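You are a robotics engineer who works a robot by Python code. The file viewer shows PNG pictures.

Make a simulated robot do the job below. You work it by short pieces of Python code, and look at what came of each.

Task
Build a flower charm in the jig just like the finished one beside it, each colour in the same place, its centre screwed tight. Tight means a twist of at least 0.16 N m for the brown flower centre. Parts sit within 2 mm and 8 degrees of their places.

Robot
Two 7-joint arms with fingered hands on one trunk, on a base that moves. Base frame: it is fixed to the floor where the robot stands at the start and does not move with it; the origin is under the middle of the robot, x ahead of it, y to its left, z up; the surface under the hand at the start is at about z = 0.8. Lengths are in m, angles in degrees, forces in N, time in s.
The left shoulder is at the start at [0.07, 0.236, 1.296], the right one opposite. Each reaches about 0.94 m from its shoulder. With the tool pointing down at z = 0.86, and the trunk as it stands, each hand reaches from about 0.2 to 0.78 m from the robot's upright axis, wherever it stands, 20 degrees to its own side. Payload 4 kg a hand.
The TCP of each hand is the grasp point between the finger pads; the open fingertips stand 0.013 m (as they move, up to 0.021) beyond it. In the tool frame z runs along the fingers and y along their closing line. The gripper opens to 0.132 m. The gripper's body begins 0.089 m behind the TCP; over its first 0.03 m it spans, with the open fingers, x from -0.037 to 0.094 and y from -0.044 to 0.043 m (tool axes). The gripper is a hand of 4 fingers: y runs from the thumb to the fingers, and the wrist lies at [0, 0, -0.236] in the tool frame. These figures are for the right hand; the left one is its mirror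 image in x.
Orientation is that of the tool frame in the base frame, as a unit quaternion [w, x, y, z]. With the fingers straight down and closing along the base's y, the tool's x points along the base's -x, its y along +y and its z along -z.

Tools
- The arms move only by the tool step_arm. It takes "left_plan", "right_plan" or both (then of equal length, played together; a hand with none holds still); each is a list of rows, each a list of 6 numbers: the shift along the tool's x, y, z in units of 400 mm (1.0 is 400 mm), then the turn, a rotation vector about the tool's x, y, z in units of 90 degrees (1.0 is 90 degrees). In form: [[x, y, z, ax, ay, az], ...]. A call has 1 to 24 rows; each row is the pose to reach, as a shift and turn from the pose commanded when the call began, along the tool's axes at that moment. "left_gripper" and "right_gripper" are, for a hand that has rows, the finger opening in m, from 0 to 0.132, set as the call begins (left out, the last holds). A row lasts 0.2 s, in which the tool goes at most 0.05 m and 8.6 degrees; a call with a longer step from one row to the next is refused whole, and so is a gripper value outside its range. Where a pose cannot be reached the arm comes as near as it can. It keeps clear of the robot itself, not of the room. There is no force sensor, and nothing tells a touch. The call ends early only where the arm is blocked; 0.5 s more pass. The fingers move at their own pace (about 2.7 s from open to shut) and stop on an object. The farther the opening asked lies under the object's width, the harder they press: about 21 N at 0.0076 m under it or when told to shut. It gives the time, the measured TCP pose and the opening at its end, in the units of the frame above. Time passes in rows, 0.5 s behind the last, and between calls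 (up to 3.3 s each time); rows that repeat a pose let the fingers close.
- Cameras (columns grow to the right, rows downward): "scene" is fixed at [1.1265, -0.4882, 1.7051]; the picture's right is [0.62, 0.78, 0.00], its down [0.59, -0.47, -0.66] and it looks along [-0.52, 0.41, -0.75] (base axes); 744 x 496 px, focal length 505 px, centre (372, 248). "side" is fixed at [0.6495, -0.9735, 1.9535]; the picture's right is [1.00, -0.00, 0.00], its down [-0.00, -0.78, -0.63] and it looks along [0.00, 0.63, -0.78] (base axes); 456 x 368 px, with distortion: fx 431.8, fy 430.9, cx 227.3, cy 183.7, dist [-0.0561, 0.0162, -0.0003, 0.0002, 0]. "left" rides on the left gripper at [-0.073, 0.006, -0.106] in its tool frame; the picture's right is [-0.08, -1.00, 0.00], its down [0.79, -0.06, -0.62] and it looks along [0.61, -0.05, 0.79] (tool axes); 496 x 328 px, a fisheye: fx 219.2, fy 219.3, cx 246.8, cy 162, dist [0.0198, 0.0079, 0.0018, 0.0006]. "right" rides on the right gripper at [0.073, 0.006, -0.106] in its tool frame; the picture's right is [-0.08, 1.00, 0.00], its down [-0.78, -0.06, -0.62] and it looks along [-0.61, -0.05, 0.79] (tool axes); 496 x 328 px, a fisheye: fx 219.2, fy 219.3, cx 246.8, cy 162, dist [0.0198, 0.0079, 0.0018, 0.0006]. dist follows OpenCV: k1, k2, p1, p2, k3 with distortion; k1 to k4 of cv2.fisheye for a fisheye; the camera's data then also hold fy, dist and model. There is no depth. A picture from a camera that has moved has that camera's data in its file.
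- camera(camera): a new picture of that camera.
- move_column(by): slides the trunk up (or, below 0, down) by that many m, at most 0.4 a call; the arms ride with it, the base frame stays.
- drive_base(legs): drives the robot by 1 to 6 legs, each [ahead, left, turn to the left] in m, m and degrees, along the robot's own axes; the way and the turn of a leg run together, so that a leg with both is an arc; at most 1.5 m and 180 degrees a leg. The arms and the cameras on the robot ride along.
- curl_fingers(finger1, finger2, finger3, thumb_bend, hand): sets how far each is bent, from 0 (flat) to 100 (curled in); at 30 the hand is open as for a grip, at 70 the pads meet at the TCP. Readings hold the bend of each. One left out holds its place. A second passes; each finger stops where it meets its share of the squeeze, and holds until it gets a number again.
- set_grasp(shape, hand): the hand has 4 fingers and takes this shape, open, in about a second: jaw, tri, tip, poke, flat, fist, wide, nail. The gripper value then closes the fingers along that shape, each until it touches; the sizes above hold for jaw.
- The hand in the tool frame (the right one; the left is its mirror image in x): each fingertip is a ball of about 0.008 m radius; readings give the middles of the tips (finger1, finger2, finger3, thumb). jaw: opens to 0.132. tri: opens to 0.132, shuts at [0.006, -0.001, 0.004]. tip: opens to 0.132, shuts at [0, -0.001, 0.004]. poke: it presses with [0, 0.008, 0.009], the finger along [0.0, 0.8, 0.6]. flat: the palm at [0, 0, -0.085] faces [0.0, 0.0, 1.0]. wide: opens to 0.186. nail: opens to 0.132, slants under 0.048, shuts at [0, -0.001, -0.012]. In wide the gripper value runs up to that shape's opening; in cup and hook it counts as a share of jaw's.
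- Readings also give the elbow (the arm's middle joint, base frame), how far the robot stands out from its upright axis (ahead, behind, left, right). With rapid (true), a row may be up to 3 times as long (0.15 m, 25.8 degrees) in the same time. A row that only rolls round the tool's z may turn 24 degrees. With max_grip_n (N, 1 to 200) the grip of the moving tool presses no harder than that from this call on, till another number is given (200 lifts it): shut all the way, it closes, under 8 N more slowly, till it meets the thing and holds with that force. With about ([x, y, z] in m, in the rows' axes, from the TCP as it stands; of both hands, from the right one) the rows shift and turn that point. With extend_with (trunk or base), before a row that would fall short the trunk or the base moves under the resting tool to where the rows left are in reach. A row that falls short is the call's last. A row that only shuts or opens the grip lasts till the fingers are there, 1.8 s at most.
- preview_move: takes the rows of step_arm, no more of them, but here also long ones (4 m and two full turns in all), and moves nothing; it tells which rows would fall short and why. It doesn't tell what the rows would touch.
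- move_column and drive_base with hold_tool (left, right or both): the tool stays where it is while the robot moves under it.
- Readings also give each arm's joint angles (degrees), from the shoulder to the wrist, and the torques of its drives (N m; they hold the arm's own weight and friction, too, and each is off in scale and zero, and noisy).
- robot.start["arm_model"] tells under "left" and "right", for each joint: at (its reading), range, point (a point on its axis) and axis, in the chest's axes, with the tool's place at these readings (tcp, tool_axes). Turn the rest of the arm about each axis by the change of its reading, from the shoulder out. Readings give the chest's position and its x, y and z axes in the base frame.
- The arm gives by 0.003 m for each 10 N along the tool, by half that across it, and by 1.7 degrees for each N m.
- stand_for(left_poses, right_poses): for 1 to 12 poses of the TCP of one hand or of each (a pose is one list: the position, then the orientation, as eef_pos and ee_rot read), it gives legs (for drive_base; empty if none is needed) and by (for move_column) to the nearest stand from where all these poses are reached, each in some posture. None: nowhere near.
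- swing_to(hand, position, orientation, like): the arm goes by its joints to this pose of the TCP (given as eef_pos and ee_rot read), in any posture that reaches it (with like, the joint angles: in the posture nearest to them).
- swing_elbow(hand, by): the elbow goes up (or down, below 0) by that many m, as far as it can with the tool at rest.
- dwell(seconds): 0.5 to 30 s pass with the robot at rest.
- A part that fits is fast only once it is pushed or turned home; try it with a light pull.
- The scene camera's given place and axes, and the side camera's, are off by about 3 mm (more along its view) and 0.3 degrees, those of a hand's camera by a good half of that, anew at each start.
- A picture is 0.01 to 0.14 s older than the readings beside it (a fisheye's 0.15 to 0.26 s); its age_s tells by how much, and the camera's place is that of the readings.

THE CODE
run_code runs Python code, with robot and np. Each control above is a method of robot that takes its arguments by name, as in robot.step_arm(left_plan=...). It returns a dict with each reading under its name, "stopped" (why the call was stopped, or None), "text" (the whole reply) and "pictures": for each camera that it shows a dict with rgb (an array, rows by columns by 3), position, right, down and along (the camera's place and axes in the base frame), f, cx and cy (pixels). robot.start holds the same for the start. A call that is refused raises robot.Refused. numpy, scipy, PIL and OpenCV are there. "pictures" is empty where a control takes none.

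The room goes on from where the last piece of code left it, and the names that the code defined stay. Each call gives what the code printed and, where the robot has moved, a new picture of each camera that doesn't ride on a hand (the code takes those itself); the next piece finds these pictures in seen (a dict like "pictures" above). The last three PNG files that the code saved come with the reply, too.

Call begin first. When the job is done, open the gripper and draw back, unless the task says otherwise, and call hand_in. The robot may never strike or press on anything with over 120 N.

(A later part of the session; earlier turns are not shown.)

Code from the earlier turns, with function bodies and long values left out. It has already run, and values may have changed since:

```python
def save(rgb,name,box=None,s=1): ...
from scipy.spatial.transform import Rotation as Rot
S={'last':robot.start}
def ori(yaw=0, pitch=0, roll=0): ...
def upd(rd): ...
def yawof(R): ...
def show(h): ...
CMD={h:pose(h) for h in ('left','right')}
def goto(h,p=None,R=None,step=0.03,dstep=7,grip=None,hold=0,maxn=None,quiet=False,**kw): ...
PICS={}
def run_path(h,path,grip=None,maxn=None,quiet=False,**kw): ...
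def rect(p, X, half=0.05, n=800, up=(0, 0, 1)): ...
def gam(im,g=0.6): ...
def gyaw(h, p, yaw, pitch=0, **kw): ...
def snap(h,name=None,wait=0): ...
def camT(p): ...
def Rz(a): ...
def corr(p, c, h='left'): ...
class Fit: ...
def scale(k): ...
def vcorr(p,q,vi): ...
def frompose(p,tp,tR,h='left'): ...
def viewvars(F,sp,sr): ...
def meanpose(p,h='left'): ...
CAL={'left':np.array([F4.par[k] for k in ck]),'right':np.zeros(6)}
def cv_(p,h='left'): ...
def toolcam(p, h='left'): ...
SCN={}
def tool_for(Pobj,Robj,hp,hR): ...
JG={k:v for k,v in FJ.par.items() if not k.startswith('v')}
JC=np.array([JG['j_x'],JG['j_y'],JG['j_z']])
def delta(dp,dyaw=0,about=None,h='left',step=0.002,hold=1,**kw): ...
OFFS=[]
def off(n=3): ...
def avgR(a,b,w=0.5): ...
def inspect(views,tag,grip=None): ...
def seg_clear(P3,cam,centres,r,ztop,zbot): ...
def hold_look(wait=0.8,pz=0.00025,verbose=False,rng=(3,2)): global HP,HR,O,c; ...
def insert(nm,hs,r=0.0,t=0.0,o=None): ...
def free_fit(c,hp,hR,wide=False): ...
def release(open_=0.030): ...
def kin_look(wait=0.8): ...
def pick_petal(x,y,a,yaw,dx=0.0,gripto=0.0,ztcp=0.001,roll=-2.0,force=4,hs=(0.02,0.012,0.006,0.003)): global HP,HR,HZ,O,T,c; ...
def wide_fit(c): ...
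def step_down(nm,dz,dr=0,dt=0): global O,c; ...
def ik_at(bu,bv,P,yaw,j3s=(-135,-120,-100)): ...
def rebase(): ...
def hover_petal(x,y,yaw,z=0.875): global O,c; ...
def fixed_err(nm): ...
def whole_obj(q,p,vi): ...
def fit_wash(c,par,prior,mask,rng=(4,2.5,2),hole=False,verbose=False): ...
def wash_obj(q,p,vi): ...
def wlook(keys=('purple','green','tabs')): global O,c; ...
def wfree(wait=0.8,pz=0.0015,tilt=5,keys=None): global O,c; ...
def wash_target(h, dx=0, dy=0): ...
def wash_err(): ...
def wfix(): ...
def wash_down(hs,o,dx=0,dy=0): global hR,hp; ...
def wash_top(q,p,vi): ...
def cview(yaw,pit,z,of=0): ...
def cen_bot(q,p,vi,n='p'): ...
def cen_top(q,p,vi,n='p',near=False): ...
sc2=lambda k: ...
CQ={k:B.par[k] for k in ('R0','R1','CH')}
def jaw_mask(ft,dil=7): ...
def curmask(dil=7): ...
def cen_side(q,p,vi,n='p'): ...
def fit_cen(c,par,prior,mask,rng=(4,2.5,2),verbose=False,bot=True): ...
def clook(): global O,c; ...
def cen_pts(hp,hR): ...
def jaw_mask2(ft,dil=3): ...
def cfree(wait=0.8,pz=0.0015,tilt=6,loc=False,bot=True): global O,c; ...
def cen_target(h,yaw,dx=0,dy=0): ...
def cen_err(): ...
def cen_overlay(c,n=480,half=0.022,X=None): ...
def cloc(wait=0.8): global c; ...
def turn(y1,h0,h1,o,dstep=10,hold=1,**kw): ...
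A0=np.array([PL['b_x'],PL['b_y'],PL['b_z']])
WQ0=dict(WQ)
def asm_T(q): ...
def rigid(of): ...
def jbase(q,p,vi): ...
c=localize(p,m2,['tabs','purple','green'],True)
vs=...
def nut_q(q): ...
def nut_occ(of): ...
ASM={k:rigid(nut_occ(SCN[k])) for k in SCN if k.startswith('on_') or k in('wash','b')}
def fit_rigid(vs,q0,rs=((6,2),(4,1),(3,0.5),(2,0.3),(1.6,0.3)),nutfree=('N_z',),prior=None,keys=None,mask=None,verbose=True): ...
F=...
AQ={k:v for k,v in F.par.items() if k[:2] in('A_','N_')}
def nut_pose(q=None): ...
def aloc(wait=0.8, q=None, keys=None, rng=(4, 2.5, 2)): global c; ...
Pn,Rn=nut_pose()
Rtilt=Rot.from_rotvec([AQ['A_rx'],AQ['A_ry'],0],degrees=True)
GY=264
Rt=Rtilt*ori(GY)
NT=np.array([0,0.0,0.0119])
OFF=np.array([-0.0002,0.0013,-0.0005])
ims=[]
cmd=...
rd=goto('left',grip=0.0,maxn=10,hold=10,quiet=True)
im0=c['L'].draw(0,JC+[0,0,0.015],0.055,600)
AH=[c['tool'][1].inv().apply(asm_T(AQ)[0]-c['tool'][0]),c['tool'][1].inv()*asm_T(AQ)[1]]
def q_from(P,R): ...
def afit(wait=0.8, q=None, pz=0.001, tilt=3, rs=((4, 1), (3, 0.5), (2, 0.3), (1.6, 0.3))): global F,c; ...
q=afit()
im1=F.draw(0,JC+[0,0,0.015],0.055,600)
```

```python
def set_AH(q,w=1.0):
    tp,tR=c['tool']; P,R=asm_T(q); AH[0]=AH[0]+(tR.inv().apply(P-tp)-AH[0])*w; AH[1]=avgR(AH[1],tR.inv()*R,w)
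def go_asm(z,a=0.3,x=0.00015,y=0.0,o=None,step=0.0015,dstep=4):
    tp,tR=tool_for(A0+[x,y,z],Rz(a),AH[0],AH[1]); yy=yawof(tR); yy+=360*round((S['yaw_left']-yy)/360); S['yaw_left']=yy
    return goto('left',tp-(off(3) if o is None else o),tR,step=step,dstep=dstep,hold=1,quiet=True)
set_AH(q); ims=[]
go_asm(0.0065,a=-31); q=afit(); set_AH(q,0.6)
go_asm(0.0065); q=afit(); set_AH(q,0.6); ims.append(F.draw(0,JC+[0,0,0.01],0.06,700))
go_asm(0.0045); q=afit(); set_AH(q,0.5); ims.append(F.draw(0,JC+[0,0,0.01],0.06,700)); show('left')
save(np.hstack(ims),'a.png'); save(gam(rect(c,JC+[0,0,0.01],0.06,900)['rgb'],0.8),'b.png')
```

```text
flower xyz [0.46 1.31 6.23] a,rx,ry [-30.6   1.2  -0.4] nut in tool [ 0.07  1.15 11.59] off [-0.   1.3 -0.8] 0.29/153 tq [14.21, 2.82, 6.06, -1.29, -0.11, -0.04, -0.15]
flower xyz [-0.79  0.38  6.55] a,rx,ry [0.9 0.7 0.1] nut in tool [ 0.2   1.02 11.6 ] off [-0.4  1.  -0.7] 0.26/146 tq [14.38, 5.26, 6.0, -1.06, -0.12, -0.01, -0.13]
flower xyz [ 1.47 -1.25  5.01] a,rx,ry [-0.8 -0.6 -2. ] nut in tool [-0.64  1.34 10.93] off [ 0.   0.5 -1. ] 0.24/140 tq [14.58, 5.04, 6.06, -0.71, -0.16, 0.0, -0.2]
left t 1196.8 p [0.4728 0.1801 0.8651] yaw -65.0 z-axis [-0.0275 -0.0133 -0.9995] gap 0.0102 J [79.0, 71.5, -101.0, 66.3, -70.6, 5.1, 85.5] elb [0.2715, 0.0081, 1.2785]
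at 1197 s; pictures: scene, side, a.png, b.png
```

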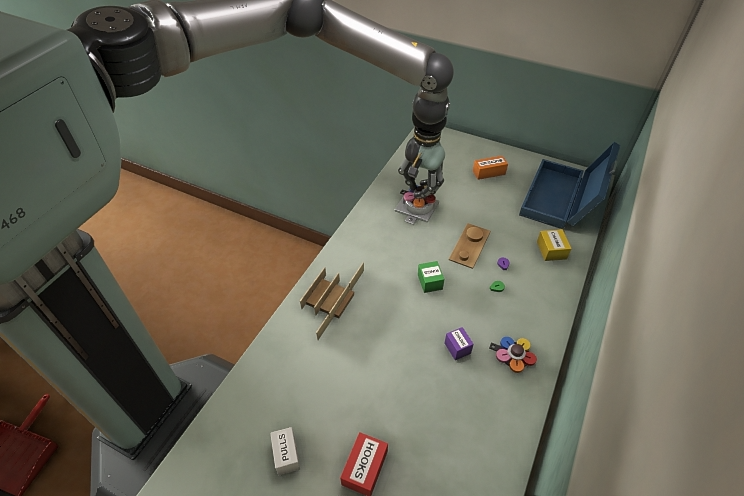

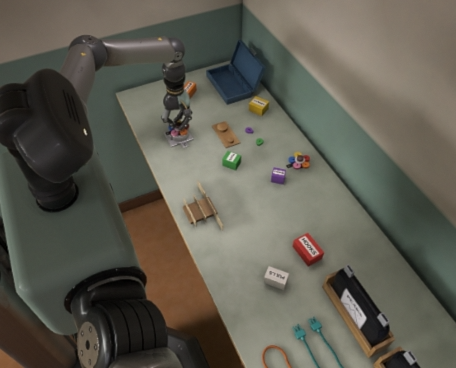

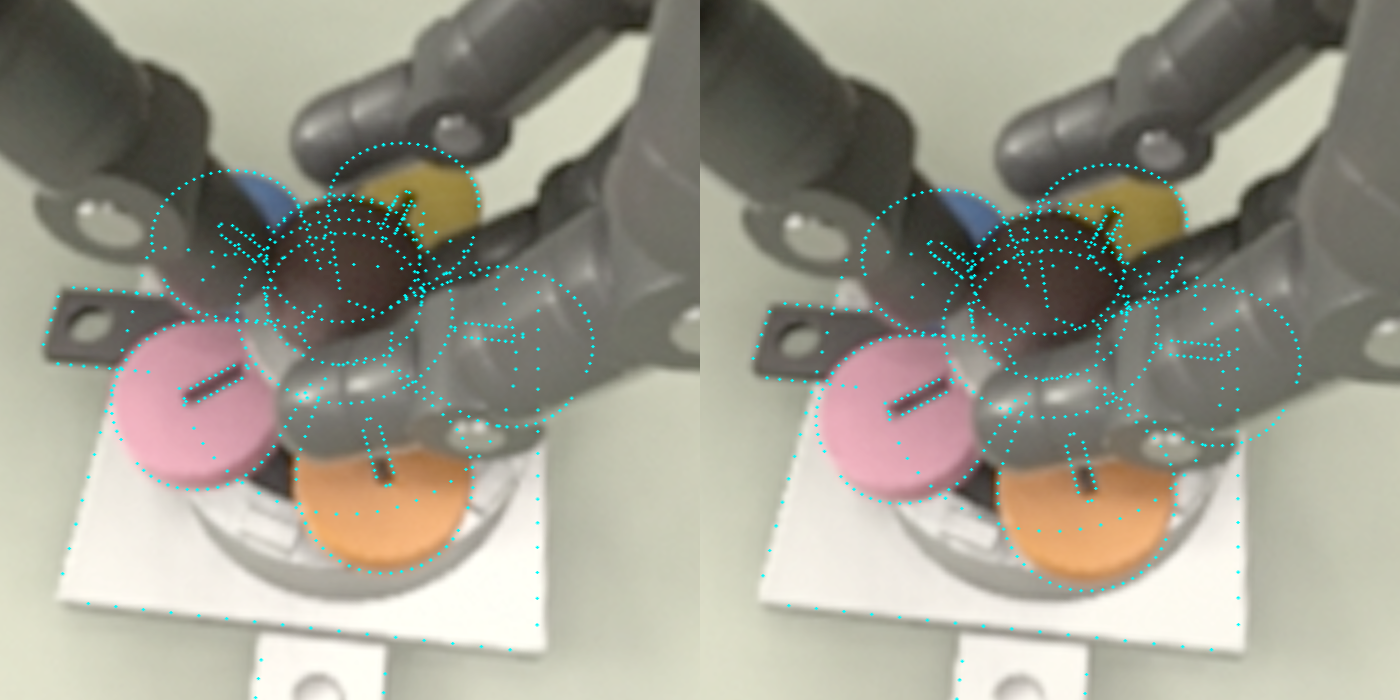

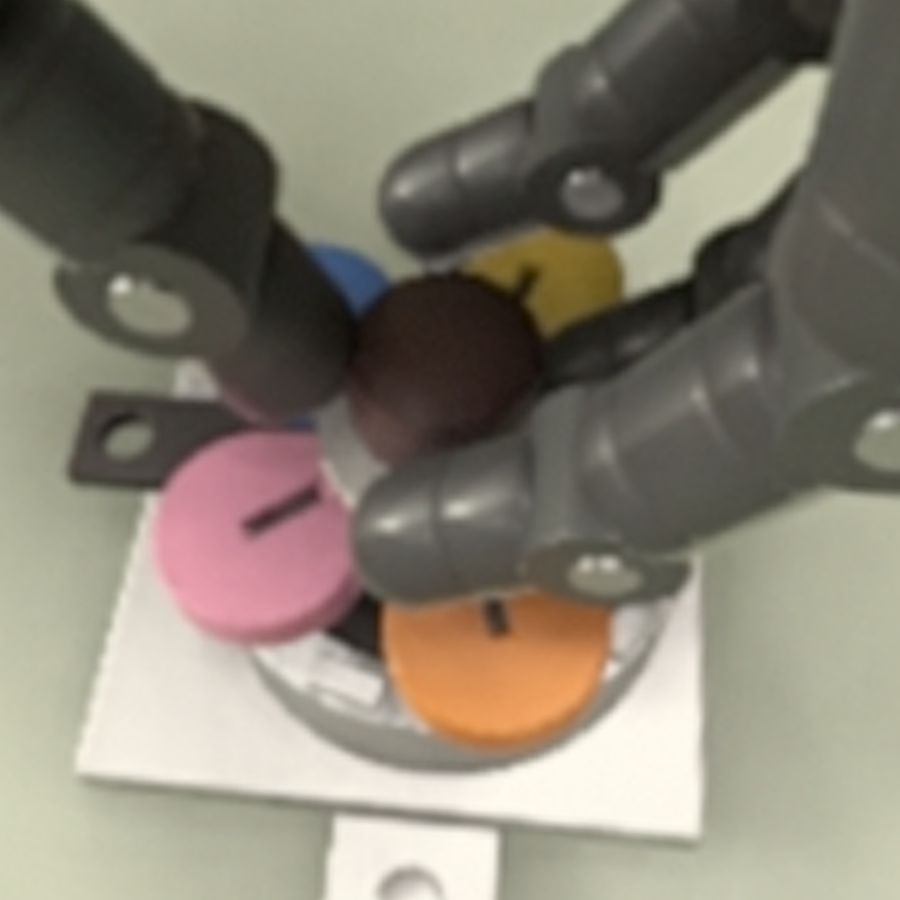

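```python
EST=[]
def rec(q):
    tp,tR=c['tool']; P,R=asm_T(q); EST.append((tR.inv().apply(P-tp),tR.inv()*R))
def avg_est():
    AH[0]=np.median([e[0] for e in EST],0); R0=EST[0][1]; AH[1]=R0*Rot.from_rotvec(np.median([(R0.inv()*e[1]).as_rotvec() for e in EST],0)); print('AH',np.round(AH[0]*1000,2),np.round(AH[1].apply([0,0,1])*57.3,1))
def pred():
    tp,tR=c['tool']; q=q_from(tp+tR.apply(AH[0]),tR*AH[1]); print('   by hand:',np.round([q[k]*1000 for k in ('A_x','A_y','A_z')],2),np.round([q[k] for k in ('A_a','A_rx','A_ry')],1)); return q
for z in (0.0055,0.0045,0.005,0.004):
    go_asm(z); q=afit(pz=0.0004,tilt=1.5); rec(q); pred()
avg_est()
go_asm(0.003,o=off(5)); q=afit(pz=0.0004,tilt=1.5); rec(q); pred()
save(F.draw(0,JC+[0,0,0.01],0.06,800),'a.png')
```

```text
flower xyz [-0.68  0.28  5.7 ] a,rx,ry [ 0.8  1.2 -0.7] nut in tool [ 0.02  0.83 11.32] off [-0.6  0.8 -0.5] 0.31/140 tq [14.28, 4.53, 6.05, -0.96, -0.15, -0.02, -0.17]
   by hand: [-0.33 -0.17  5.8 ] [ 0.2 -0.  -0. ]
flower xyz [-0.35  0.29  4.64] a,rx,ry [ 0.9  1.2 -0.5] nut in tool [ 0.14  0.86 11.44] off [-0.4  0.5 -0.4] 0.30/140 tq [15.02, 5.05, 6.24, -0.93, -0.2, 0.02, -0.15]
   by hand: [ 0.05 -0.28  4.85] [ 0.2 -0.  -0. ]
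flower xyz [-0.33  0.23  4.85] a,rx,ry [ 0.9  1.3 -0.6] nut in tool [ 0.05  0.83 11.29] off [-0.5  0.3 -0.7] 0.27/141 tq [14.22, 4.48, 5.92, -0.79, -0.15, -0.07, -0.12]
   by hand: [ 0.03 -0.27  4.91] [ 0.2 -0.  -0. ]
flower xyz [-0.11  0.3   3.89] a,rx,ry [1.  1.3 0. ] nut in tool [ 0.13  1.01 11.32] off [-0.4  0.2 -0.6] 0.30/143 tq [14.87, 4.85, 6.17, -1.26, -0.15, -0.04, -0.17]
   by hand: [ 0.31 -0.33  3.99] [ 0.3  0.  -0. ]
AH [ 0.08  2.06 26.98] [ -0.3  -3.8 -57.2]
flower xyz [0.35 0.6  3.17] a,rx,ry [ 0.3 -0.4  0.5] nut in tool [-0.01  1.09 11.31] off [-0.3  1.2 -0.5] 0.27/143 tq [14.84, 4.47, 5.62, -0.67, -0.24, -0.02, -0.15]
   by hand: [0.24 0.68 3.18] [ 0.4 -0.1 -0. ]
at 1204 s; pictures: scene, side, a.png
```

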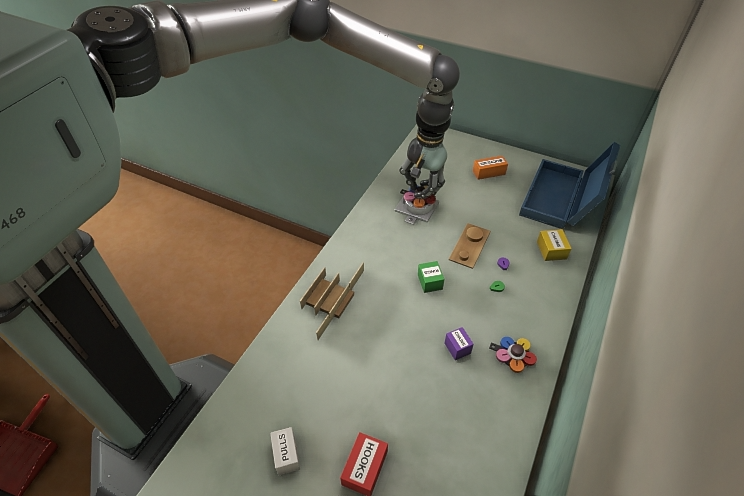

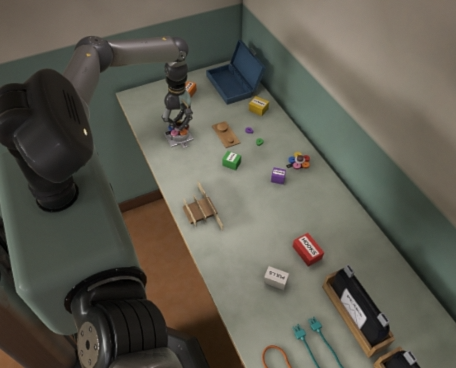

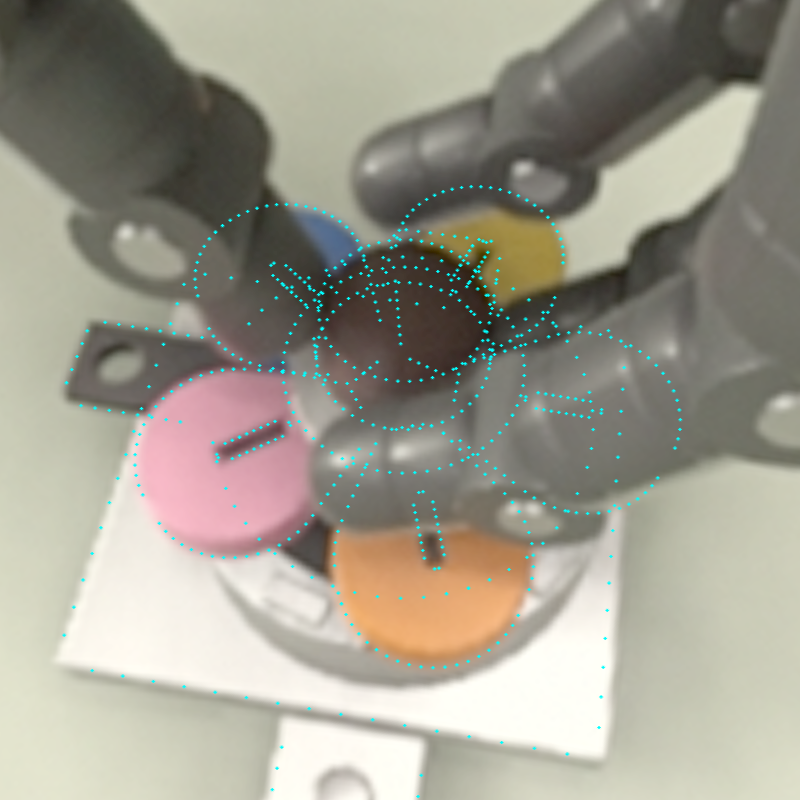

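```python
avg_est(); o=np.array([-0.0003,0.0011,-0.0006])
for z in (0.002,0.001,0.0,-0.001):
    go_asm(z,o=o,step=0.001); q=afit(pz=0.0007,tilt=2); pred()
save(F.draw(0,JC+[0,0,0.01],0.06,800),'a.png'); save(gam(rect(c,JC+[0,0,0.01],0.06,900)['rgb'],0.8),'b.png')
```

```text
AH [ 0.04  2.06 26.98] [ -0.3  -3.8 -57.2]
flower xyz [ 0.6  -1.06  2.18] a,rx,ry [-0.6 -0.9  0.7] nut in tool [-0.48  1.39 10.98] off [-0.4  0.6 -0.7] 0.26/137 tq [14.05, 5.49, 5.18, -1.32, -0.32, -0.19, -0.16]
   by hand: [ 0.07 -0.59  1.87] [ 0.3 -0.2 -0. ]
flower xyz [ 1.05 -1.35  1.34] a,rx,ry [-1.  -1.1 -0.1] nut in tool [-0.64  1.53 10.98] off [-0.4  0.4 -0.6] 0.27/134 tq [13.94, 4.36, 5.43, -1.49, -0.07, 0.03, -0.17]
   by hand: [ 0.14 -0.72  1.03] [ 0.4 -0.1 -0.1]
flower xyz [ 1.21 -1.58  0.49] a,rx,ry [-1.1 -1.6 -0.7] nut in tool [-0.65  1.59 11.05] off [-0.4  0.3 -0.4] 0.29/129 tq [14.33, 4.32, 5.74, -1.02, -0.07, 0.04, -0.17]
   by hand: [ 0.07 -0.82  0.25] [ 0.4 -0.1 -0.1]
flower xyz [ 1.32 -1.55  0.33] a,rx,ry [-1.2 -1.4 -0.8] nut in tool [-0.67  1.5  10.87] off [-0.3  0.3  0.3] 0.28/135 tq [12.82, 4.0, 4.87, -0.74, 0.0, 0.11, -0.16]
   by hand: [ 0.24 -0.79 -0.09] [ 0.4 -0.1 -0.2]
at 1211 s; pictures: scene, side, a.png, b.png
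```

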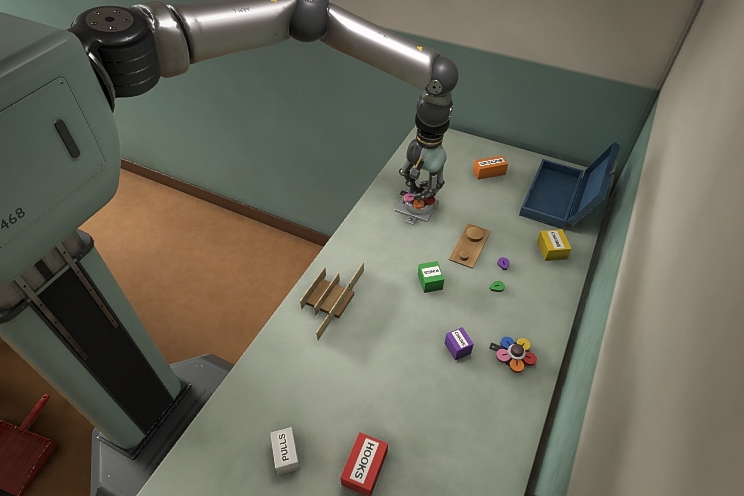

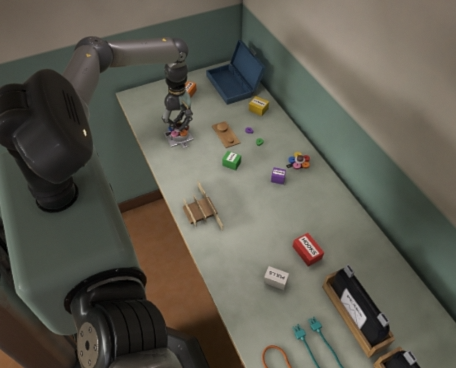

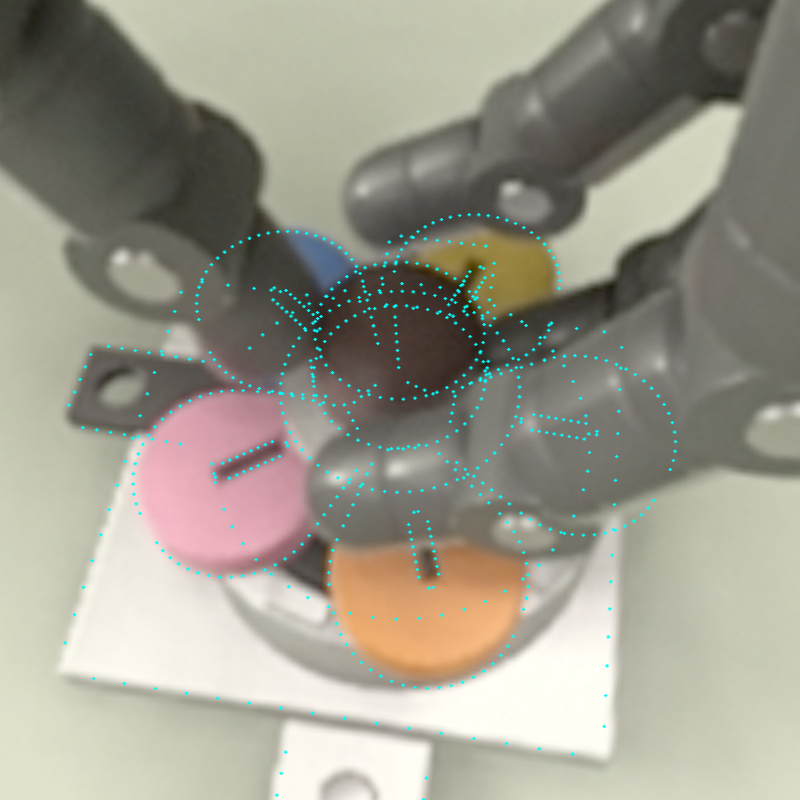

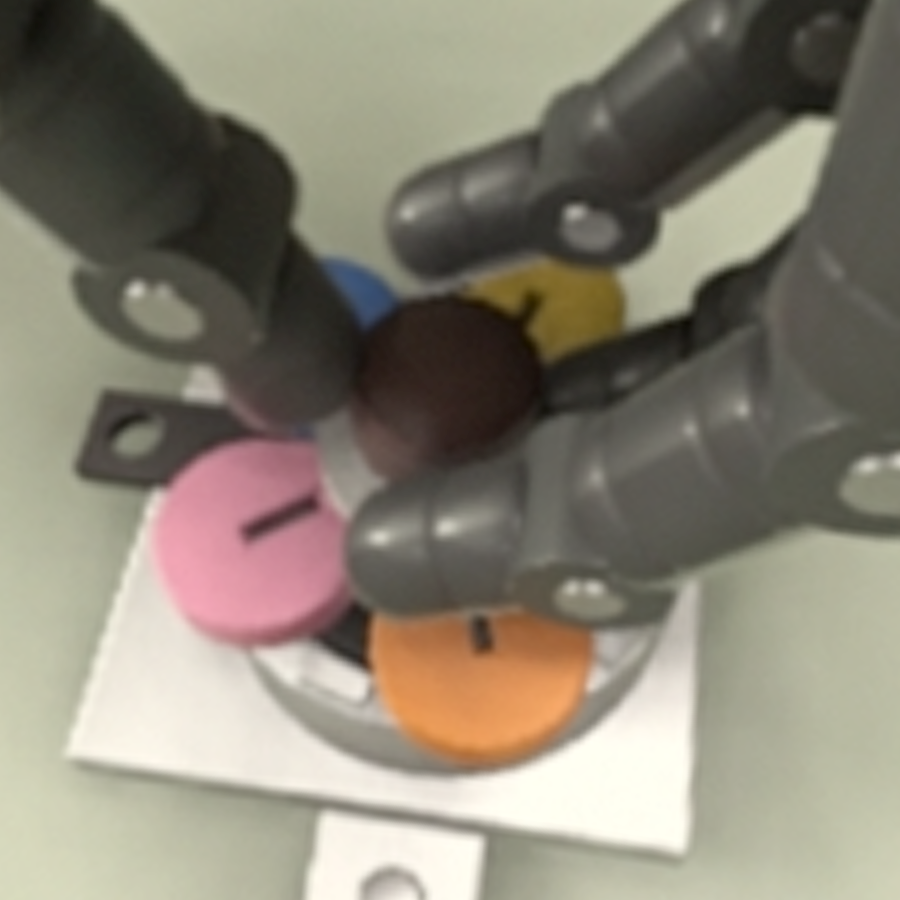

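```python
rd=goto('left',grip=0.038,hold=10,quiet=True); print(rd['left_finger_gap'])
delta([0,0,0.012],step=0.003); delta([0,0,0.015],step=0.008)
vs=inspect([(330,0,0.895,0.0),(240,0,0.895,0.0),(150,0,0.895,0.0),(60,0,0.895,0.0)],'back',grip=0.07)
F=fit_rigid(vs,dict(AQ,A_x=0,A_y=0,A_z=0,A_a=0,A_rx=0,A_ry=0),nutfree=('N_z',))
AQ={k:F.par[k] for k in AQ}
save(np.vstack([np.hstack([F.draw(i,JC+[0,0,0.012],0.055,650) for i in r]) for r in ((0,1),(2,3))]),'a.png')
```

```text
0.0385
rms 0.37 n 1436 A_x=0.28(0.08) A_y=0.34(0.08) A_z=0.04(0.24) A_a=0.26(0.05) A_rx=0.11(0.10) A_ry=0.12(0.09) N_z=3.05(0.09)
at 1232 s; pictures: scene, side, a.png
```

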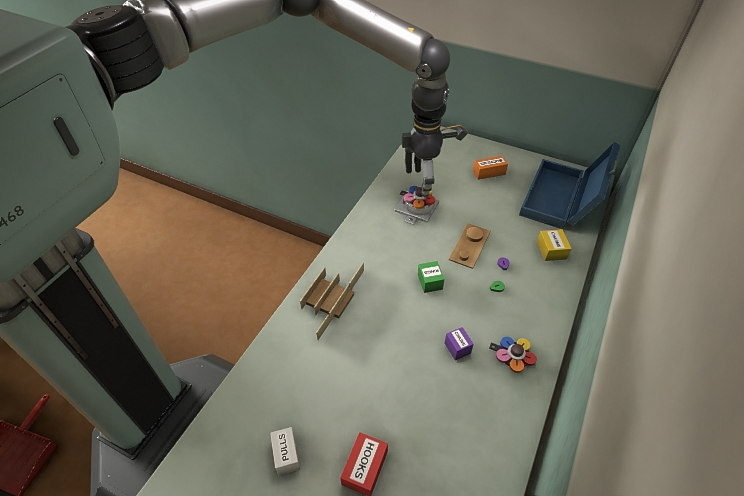

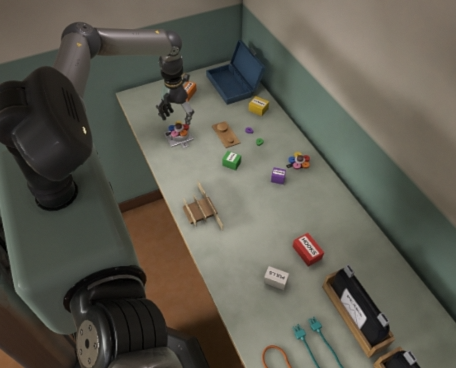

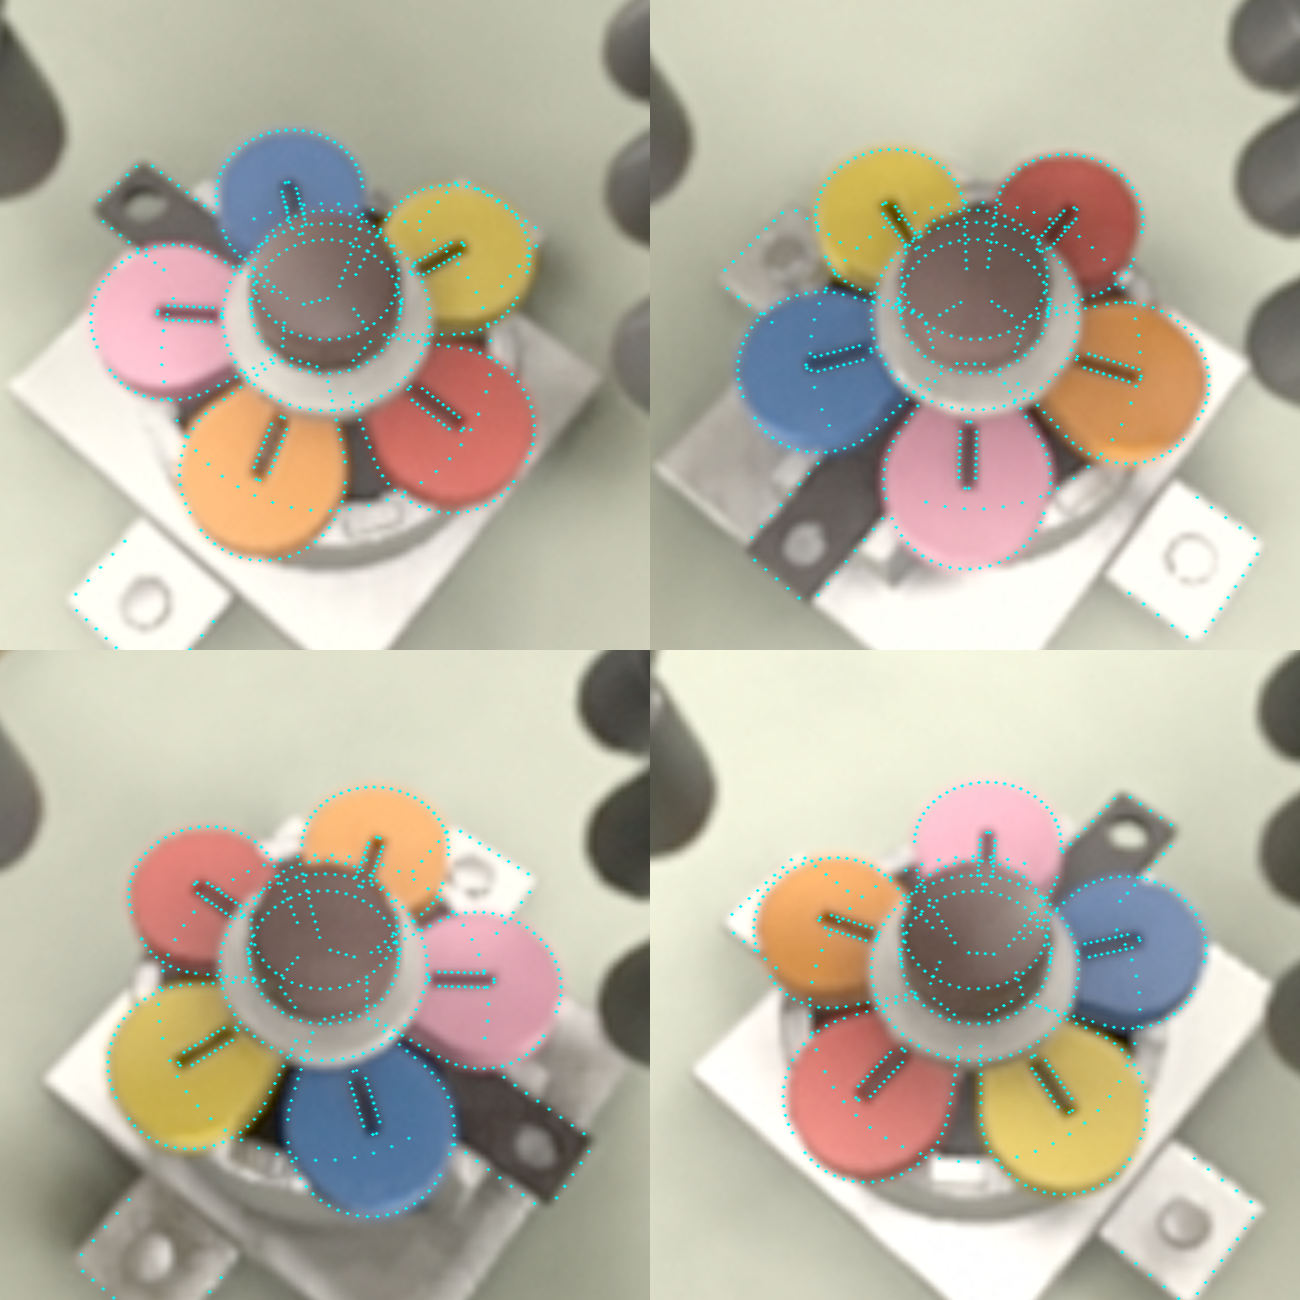

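```python
AQ.update(A_z=0.0,A_rx=0,A_ry=0,N_z=0.00295)
gyaw('left',(JC[0],JC[1],0.905),60,quiet=True)
rd=upd(robot.set_grasp(shape='tip',hand='left'))
gyaw('left',(JC[0],JC[1],0.895),366,dstep=8,quiet=True,grip=0.036)
def afit(wait=0.8,q=None,pz=0.001,tilt=3,rs=((4,1),(3,0.5),(2,0.3),(1.6,0.3)),nut=False,quiet=False):
    global c,F
    p=snap('left',wait=wait); m=curmask(); tp0,tR0=meanpose(p)
    q=dict(q or AQ); ob=dict(ASM); ob.update({k:SCN[k] for k in ('tabs','purple','green')})
    v=cv_(p)
    F=Fit(q,scale,ob,[v],lambda qq,vi,pp:vcorr(pp,qq,vi),dict(A_x=0.001,A_y=0.001,A_z=pz,A_rx=tilt,A_ry=tilt,N_z=0.001)); vk=viewvars(F,0.0007,0.06); fr=['A_x','A_y','A_z','A_a','A_rx','A_ry']+(['N_z'] if nut else [])
    for r_,fs in rs: F.measure(r_,m,10); F.solve(fr+vk,fs,4)
    c=F.camf(F.par,0,v); cp,cR=camT(c); op,oR=camT(toolcam(p)); tR=cR*oR.inv(); tp=cp-tR.apply(op); c['tool']=(tp,tR); c['mask']=m; c['pic']=p
    OFFS.append(tp-CMD['left'][0]); q={k:F.par[k] for k in AQ}; c['hp']=tR.inv().apply(nut_pose(q)[0]-tp)
    if not quiet: print('flower',np.round([q[k]*1000 for k in fr[:3]],1),np.round([q[k] for k in fr[3:6]],1),'Nz %.2f'%(q['N_z']*1000),'nut in tool',np.round(c['hp']*1000,1),'off',np.round(OFFS[-1]*1000,1),'%.2f/%d'%(F.rms,F.n),'tq',S['last']['left_joint torques'])
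    return q
NT=np.array([0,-0.0006,0.0137]); Rt=ori(366); Pn,_=nut_pose(); OFFS.clear(); OFF=np.array([-0.0002,0.0013,-0.0005]); ims=[]
for h in (0.012,0.004):
    goto('left',Pn-Rt.apply(NT+[0,0,h])-(off(3) if OFFS else OFF),Rt,step=0.005,hold=1,quiet=True); hp=aloc()
cmd=Pn-Rt.apply(NT)-off(3)
for i in range(6):
    goto('left',cmd,Rt,step=0.002,hold=1,quiet=True); hp=aloc(); e=hp-NT
    if abs(e[0])<0.0003 and abs(e[1])<0.0005 and abs(e[2])<0.0006: break
    cmd=cmd+Rt.apply(e)*0.6+np.random.randn(3)*0.0001
q=afit(pz=0.0003,tilt=1.5); ims.append(F.draw(0,JC+[0,0,0.015],0.055,600))
rd=goto('left',grip=0.0,maxn=6,hold=10,quiet=True); print(rd['left_finger_gap'],rd['left_fingertips'],rd['left_bend'])
q=afit(pz=0.0003,tilt=1.5); ims.append(F.draw(0,JC+[0,0,0.015],0.055,600))
save(np.hstack(ims),'a.png'); save(gam(c['rgb']),'b.png',None,2)
```

```text
nut in tool [-0.5  -0.89 25.83] off [-0.6  1.6 -0.4] L 0.42/314 tq [13.54, 5.38, 6.63, -0.86, 0.0, -0.1, -0.2]
nut in tool [ 0.58 -0.14 18.17] off [0.  1.2 0.1] L 0.41/287 tq [13.99, 5.74, 6.37, -1.01, -0.01, -0.09, -0.17]
nut in tool [ 0.23 -0.75 13.68] off [-0.1  1.6 -0.2] L 0.45/272 tq [13.86, 5.87, 6.17, -1.2, -0.07, -0.08, -0.18]
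flower [0.9 0.6 0.1] [ 0.2 -0.3 -0.6] Nz 2.95 nut in tool [ 0.  -0.7 13.4] off [ 0.2  1.9 -0.3] 0.38/268 tq [13.9, 5.36, 5.87, -0.74, -0.06, -0.06, -0.15]
0.0197 [[-0.0232, 0.0769, 0.004], [-0.0001, 0.0176, 0.0052], [0.0236, 0.0785, 0.0043], [0.0007, -0.0195, 0.0045]] [26.0, 64.0, 26.0, 64.0]
flower [0.8 0.8 0.3] [ 0.9 -1.2 -0.7] Nz 2.95 nut in tool [ 0.1 -0.3 13.4] off [ 0.2  1.9 -0.2] 0.39/231 tq [13.18, 5.53, 5.9, -0.81, 0.02, -0.04, -0.11]
at 1252 s; pictures: scene, side, a.png, b.png
```

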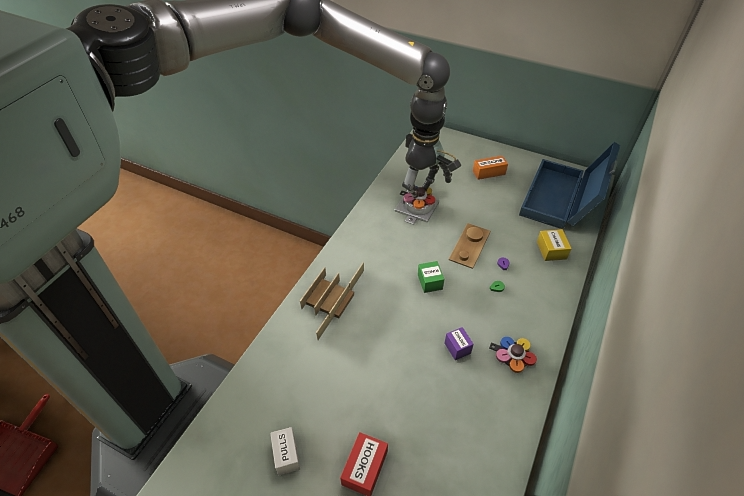

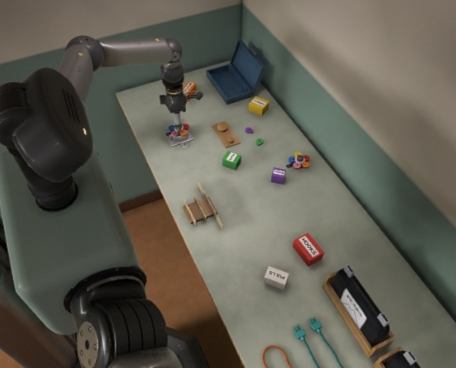

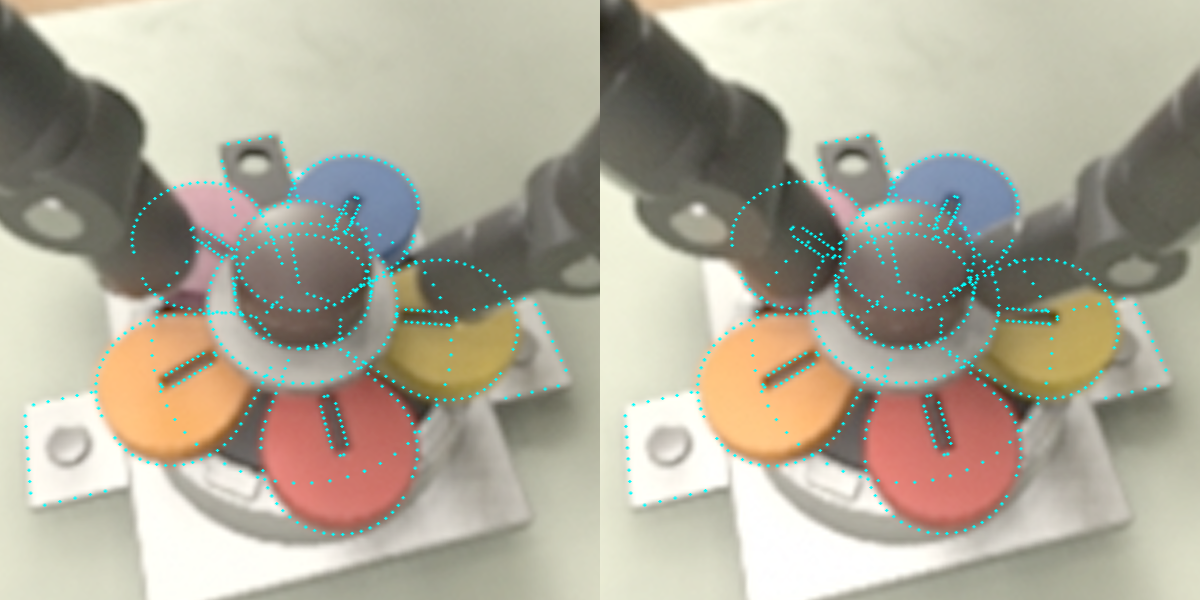

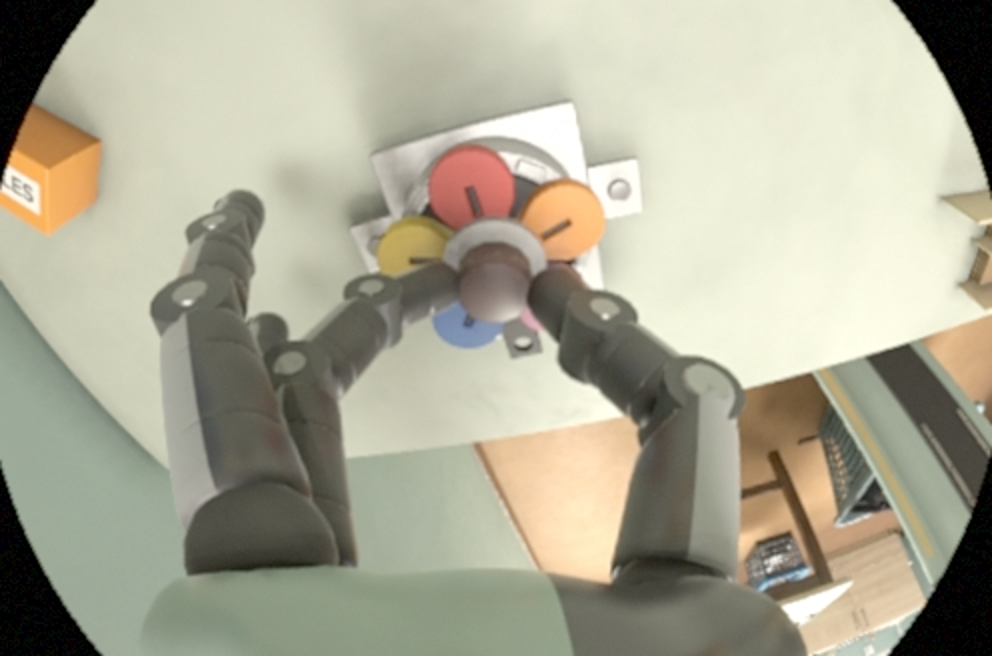

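```python
NT=np.array([0,-0.0003,0.0136]); NC=np.array([WQ0['W_x']+0.0003,WQ0['W_y']+0.0002]); OO=np.array([-0.0001,0.0014,-0.0004])
def nut_cmd(nz,yaw,press):
    Rt=ori(yaw); return np.array([NC[0],NC[1],WQ0['W_z']+nz-press])-Rt.apply(NT)-OO,Rt
def turn(y1,nz0,nz1,press,dstep=8,hold=1,**kw):
    y0=S['yaw_left']; n=max(1,int(np.ceil(abs(y1-y0)/dstep))); path=[nut_cmd(nz0+(nz1-nz0)*i/n,y0+(y1-y0)*i/n,press) for i in range(1,n+1)]
    path+=[path[-1]]*hold; S['yaw_left']=y1
    return run_path('left',path,quiet=True,**kw)
def bad(q): return abs(q['A_a'])>3.5 or np.hypot(q['A_rx'],q['A_ry'])>3 or q['A_z']>0.0012 or abs(c['hp'][0])>0.0013
nz=0.00295; ims=[]
T,Rt=nut_cmd(nz,366,0.001); goto('left',T,Rt,step=0.001,hold=1,quiet=True)
rd=goto('left',grip=0.0,maxn=12,hold=5,quiet=True); print(rd['left_finger_gap'],rd['left_fingertips']); q=afit(pz=0.0005,tilt=2)
T,Rt=nut_cmd(nz,366,0.0022); goto('left',T,Rt,step=0.001,hold=1,quiet=True); q=afit(pz=0.0005,tilt=2); ims.append(F.draw(0,JC+[0,0,0.015],0.055,600))
for y in (340,300):
    if bad(q): print('stop'); break
    n1=nz-0.001*(S['yaw_left']-y)/360; rd=turn(y,nz,n1,0.0022); nz=n1; AQ['N_z']=nz; print('yaw',y,rd['left_joint torques'][6],end=' '); q=afit(pz=0.0005,tilt=2,nut=True); ims.append(F.draw(0,JC+[0,0,0.015],0.055,600))
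print(S['last']['left_fingertips'])
save(np.hstack(ims),'a.png')
```

```text
0.02 [[-0.0227, 0.0774, 0.0027], [-0.0001, 0.0176, 0.0052], [0.0235, 0.0768, 0.0025], [-0.0001, -0.0179, 0.0028]]
flower [0.7 0.4 0.3] [ 0.7 -0.8 -0.7] Nz 2.95 nut in tool [-0.   0.2 13.3] off [-0.   1.3  0.6] 0.40/222 tq [12.05, 5.38, 5.22, -0.48, -0.44, 0.09, -0.15]
flower [0.7 0.4 0.3] [ 0.6 -0.6 -0.7] Nz 2.95 nut in tool [ 0.   0.2 13. ] off [0.1 1.3 1.4] 0.39/224 tq [11.6, 4.95, 4.96, -0.45, -0.25, 0.13, -0.13]
yaw 340 -0.17 flower [0.5 0.1 0.4] [ 0.7  0.2 -1.1] Nz 2.24 nut in tool [ 0.1 -0.1 13.5] off [-0.2  1.1  1.5] 0.30/217 tq [11.61, 4.25, 4.65, -0.79, -0.19, 0.1, -0.23]
yaw 300 -0.21 flower [ 0.  -0.5  0. ] [ 0.1  0.2 -0.2] Nz 2.69 nut in tool [-0.1 -0.5 13.4] off [-0.3  0.8  1.5] 0.35/224 tq [12.16, 4.0, 4.72, -0.55, 0.01, 0.12, -0.21]
[[-0.0227, 0.0774, 0.0027], [-0.0001, 0.0176, 0.0052], [0.0235, 0.0768, 0.0025], [0.0, -0.0188, 0.003]]
at 1261 s; pictures: scene, side, a.png
```

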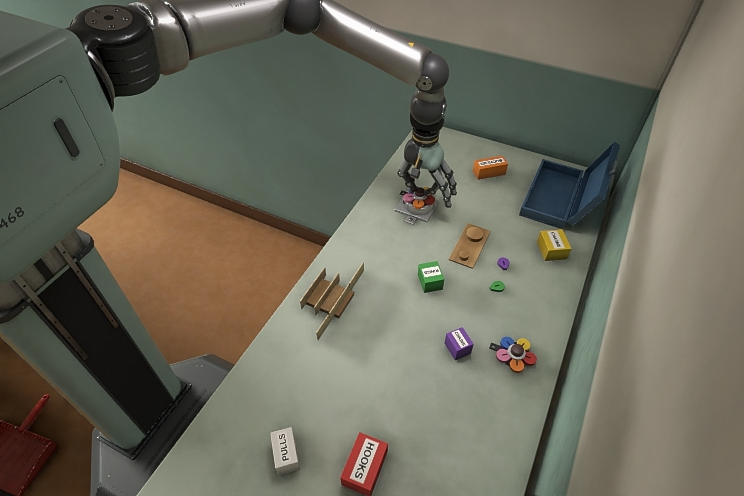

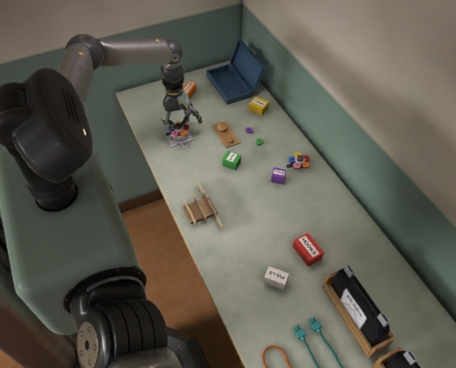

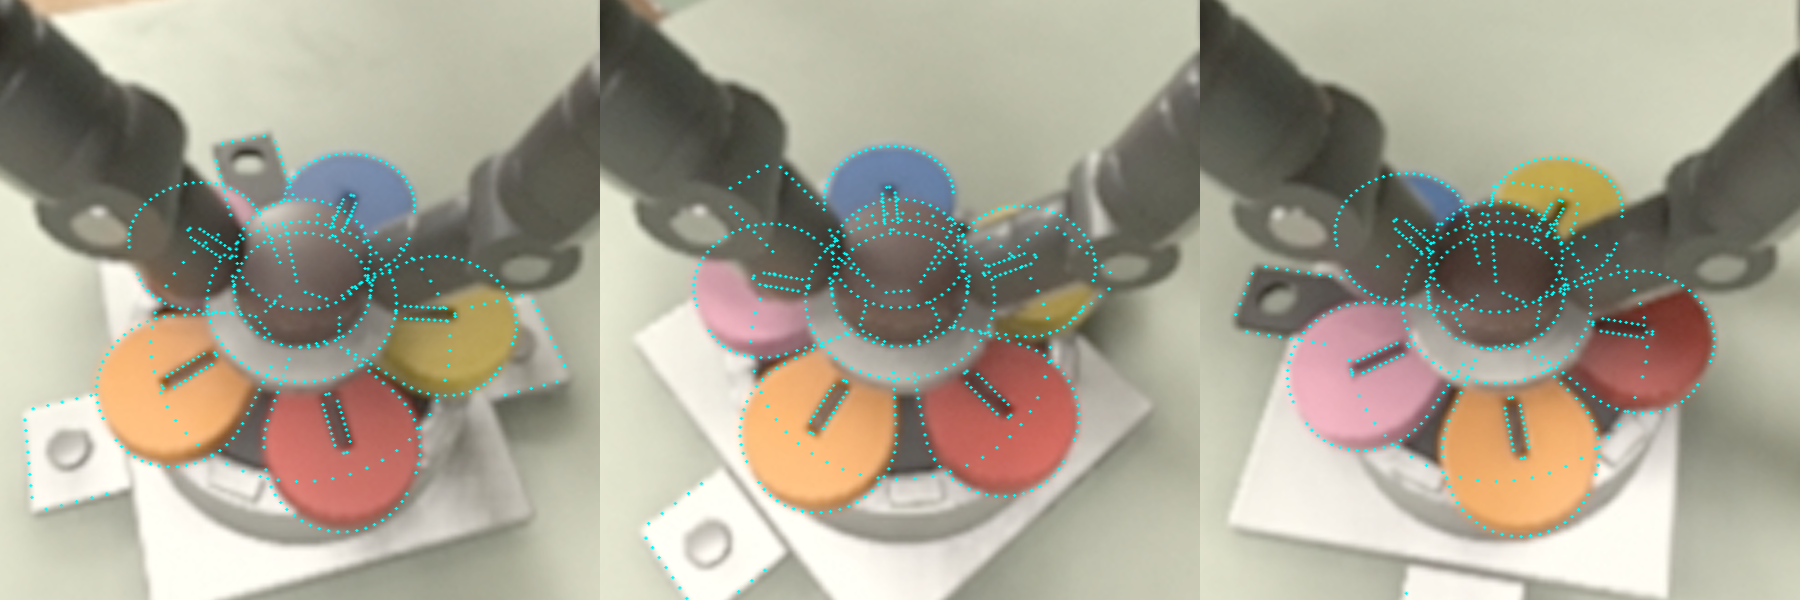

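```python
NT=np.array([0,-0.0001,0.0135]); TQ=[]; PITCH=0.001
def stroke(ys,press=0.0022,tlim=-0.30):
    global nz,q
    ims=[]; ok=True
    for y in ys:
        n1=nz-PITCH*(S['yaw_left']-y)/360; rd=turn(y,nz,n1,press); nz=n1; AQ['N_z']=max(nz,0); t1=rd['left_joint torques'][6]; print('yaw',y,'nz %.2f'%(nz*1000),t1,end=' ')
        q=afit(pz=0.0005,tilt=2,nut=True); t2=S['last']['left_joint torques'][6]; TQ.append((nz,t1,t2)); ims.append(gam(rect(c,JC+[0,0,0.015],0.055,450)['rgb'],0.7))
        if bad(q) or (t1+t2)/2<tlim: print('stop'); ok=False; break
    ims+=[ims[0]*0]*((-len(ims))%4); save(np.vstack([np.hstack(ims[i:i+4]) for i in range(0,len(ims),4)]),'a.png'); print(S['last']['left_fingertips'],S['last']['left_joint angles'][6]); return ok
ok=stroke((260,220,180,140,95,48))
```

```text
yaw 260 nz 2.66 -0.2 flower [-0.  -0.5  0. ] [-0.5  0.8 -0.3] Nz 3.12 nut in tool [-0.5 -0.3 12.9] off [-0.3  0.9  1.7] 0.23/236 tq [12.05, 2.91, 4.98, -1.4, 0.2, -0.03, -0.15]
yaw 220 nz 2.54 -0.16 flower [-0.6 -0.4  0.4] [-0.5  0.3  0.4] Nz 2.67 nut in tool [-0.2 -0.2 13.3] off [-0.8  0.8  2.2] 0.29/235 tq [11.8, 2.71, 4.64, -1.09, -0.26, 0.07, -0.16]
yaw 180 nz 2.43 -0.19 flower [-0.8 -0.3  0.5] [-0.6  0.9  1.1] Nz 1.96 nut in tool [-0.3 -0.4 13.5] off [-0.7  0.5  1.8] 0.27/246 tq [11.9, 0.55, 4.93, -1.08, -0.18, 0.16, -0.2]
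yaw 140 nz 2.32 -0.19 flower [-0.6 -0.   0.3] [-1.3 -0.1  1.2] Nz 1.83 nut in tool [-0.5 -0.4 13.2] off [-0.6  0.6  1.3] 0.34/239 tq [12.39, -1.04, 4.74, -1.54, 0.29, -0.14, -0.22]
yaw 95 nz 2.20 -0.18 flower [-0.2 -0.5 -0.2] [-1.  -1.1  0.4] Nz 2.88 nut in tool [-0.  -0.6 13.9] off [-1.   1.   2.6] 0.27/234 tq [11.65, 0.2, 4.2, -1.54, -0.28, -0.18, -0.22]
yaw 48 nz 2.07 -0.21 flower [ 0.6 -0.2 -0.3] [-0.9 -0.8  0.4] Nz 2.72 nut in tool [ 0.1 -0.2 13.6] off [0.2 1.4 2.2] 0.35/229 tq [10.98, -1.15, 3.52, -1.58, -0.13, -0.22, -0.2]
[[-0.0227, 0.0774, 0.0027], [0.0003, 0.0177, 0.0046], [0.0235, 0.0768, 0.0025], [0.0004, -0.0186, 0.0032]] -154.7
at 1274 s; pictures: scene, side, a.png
```

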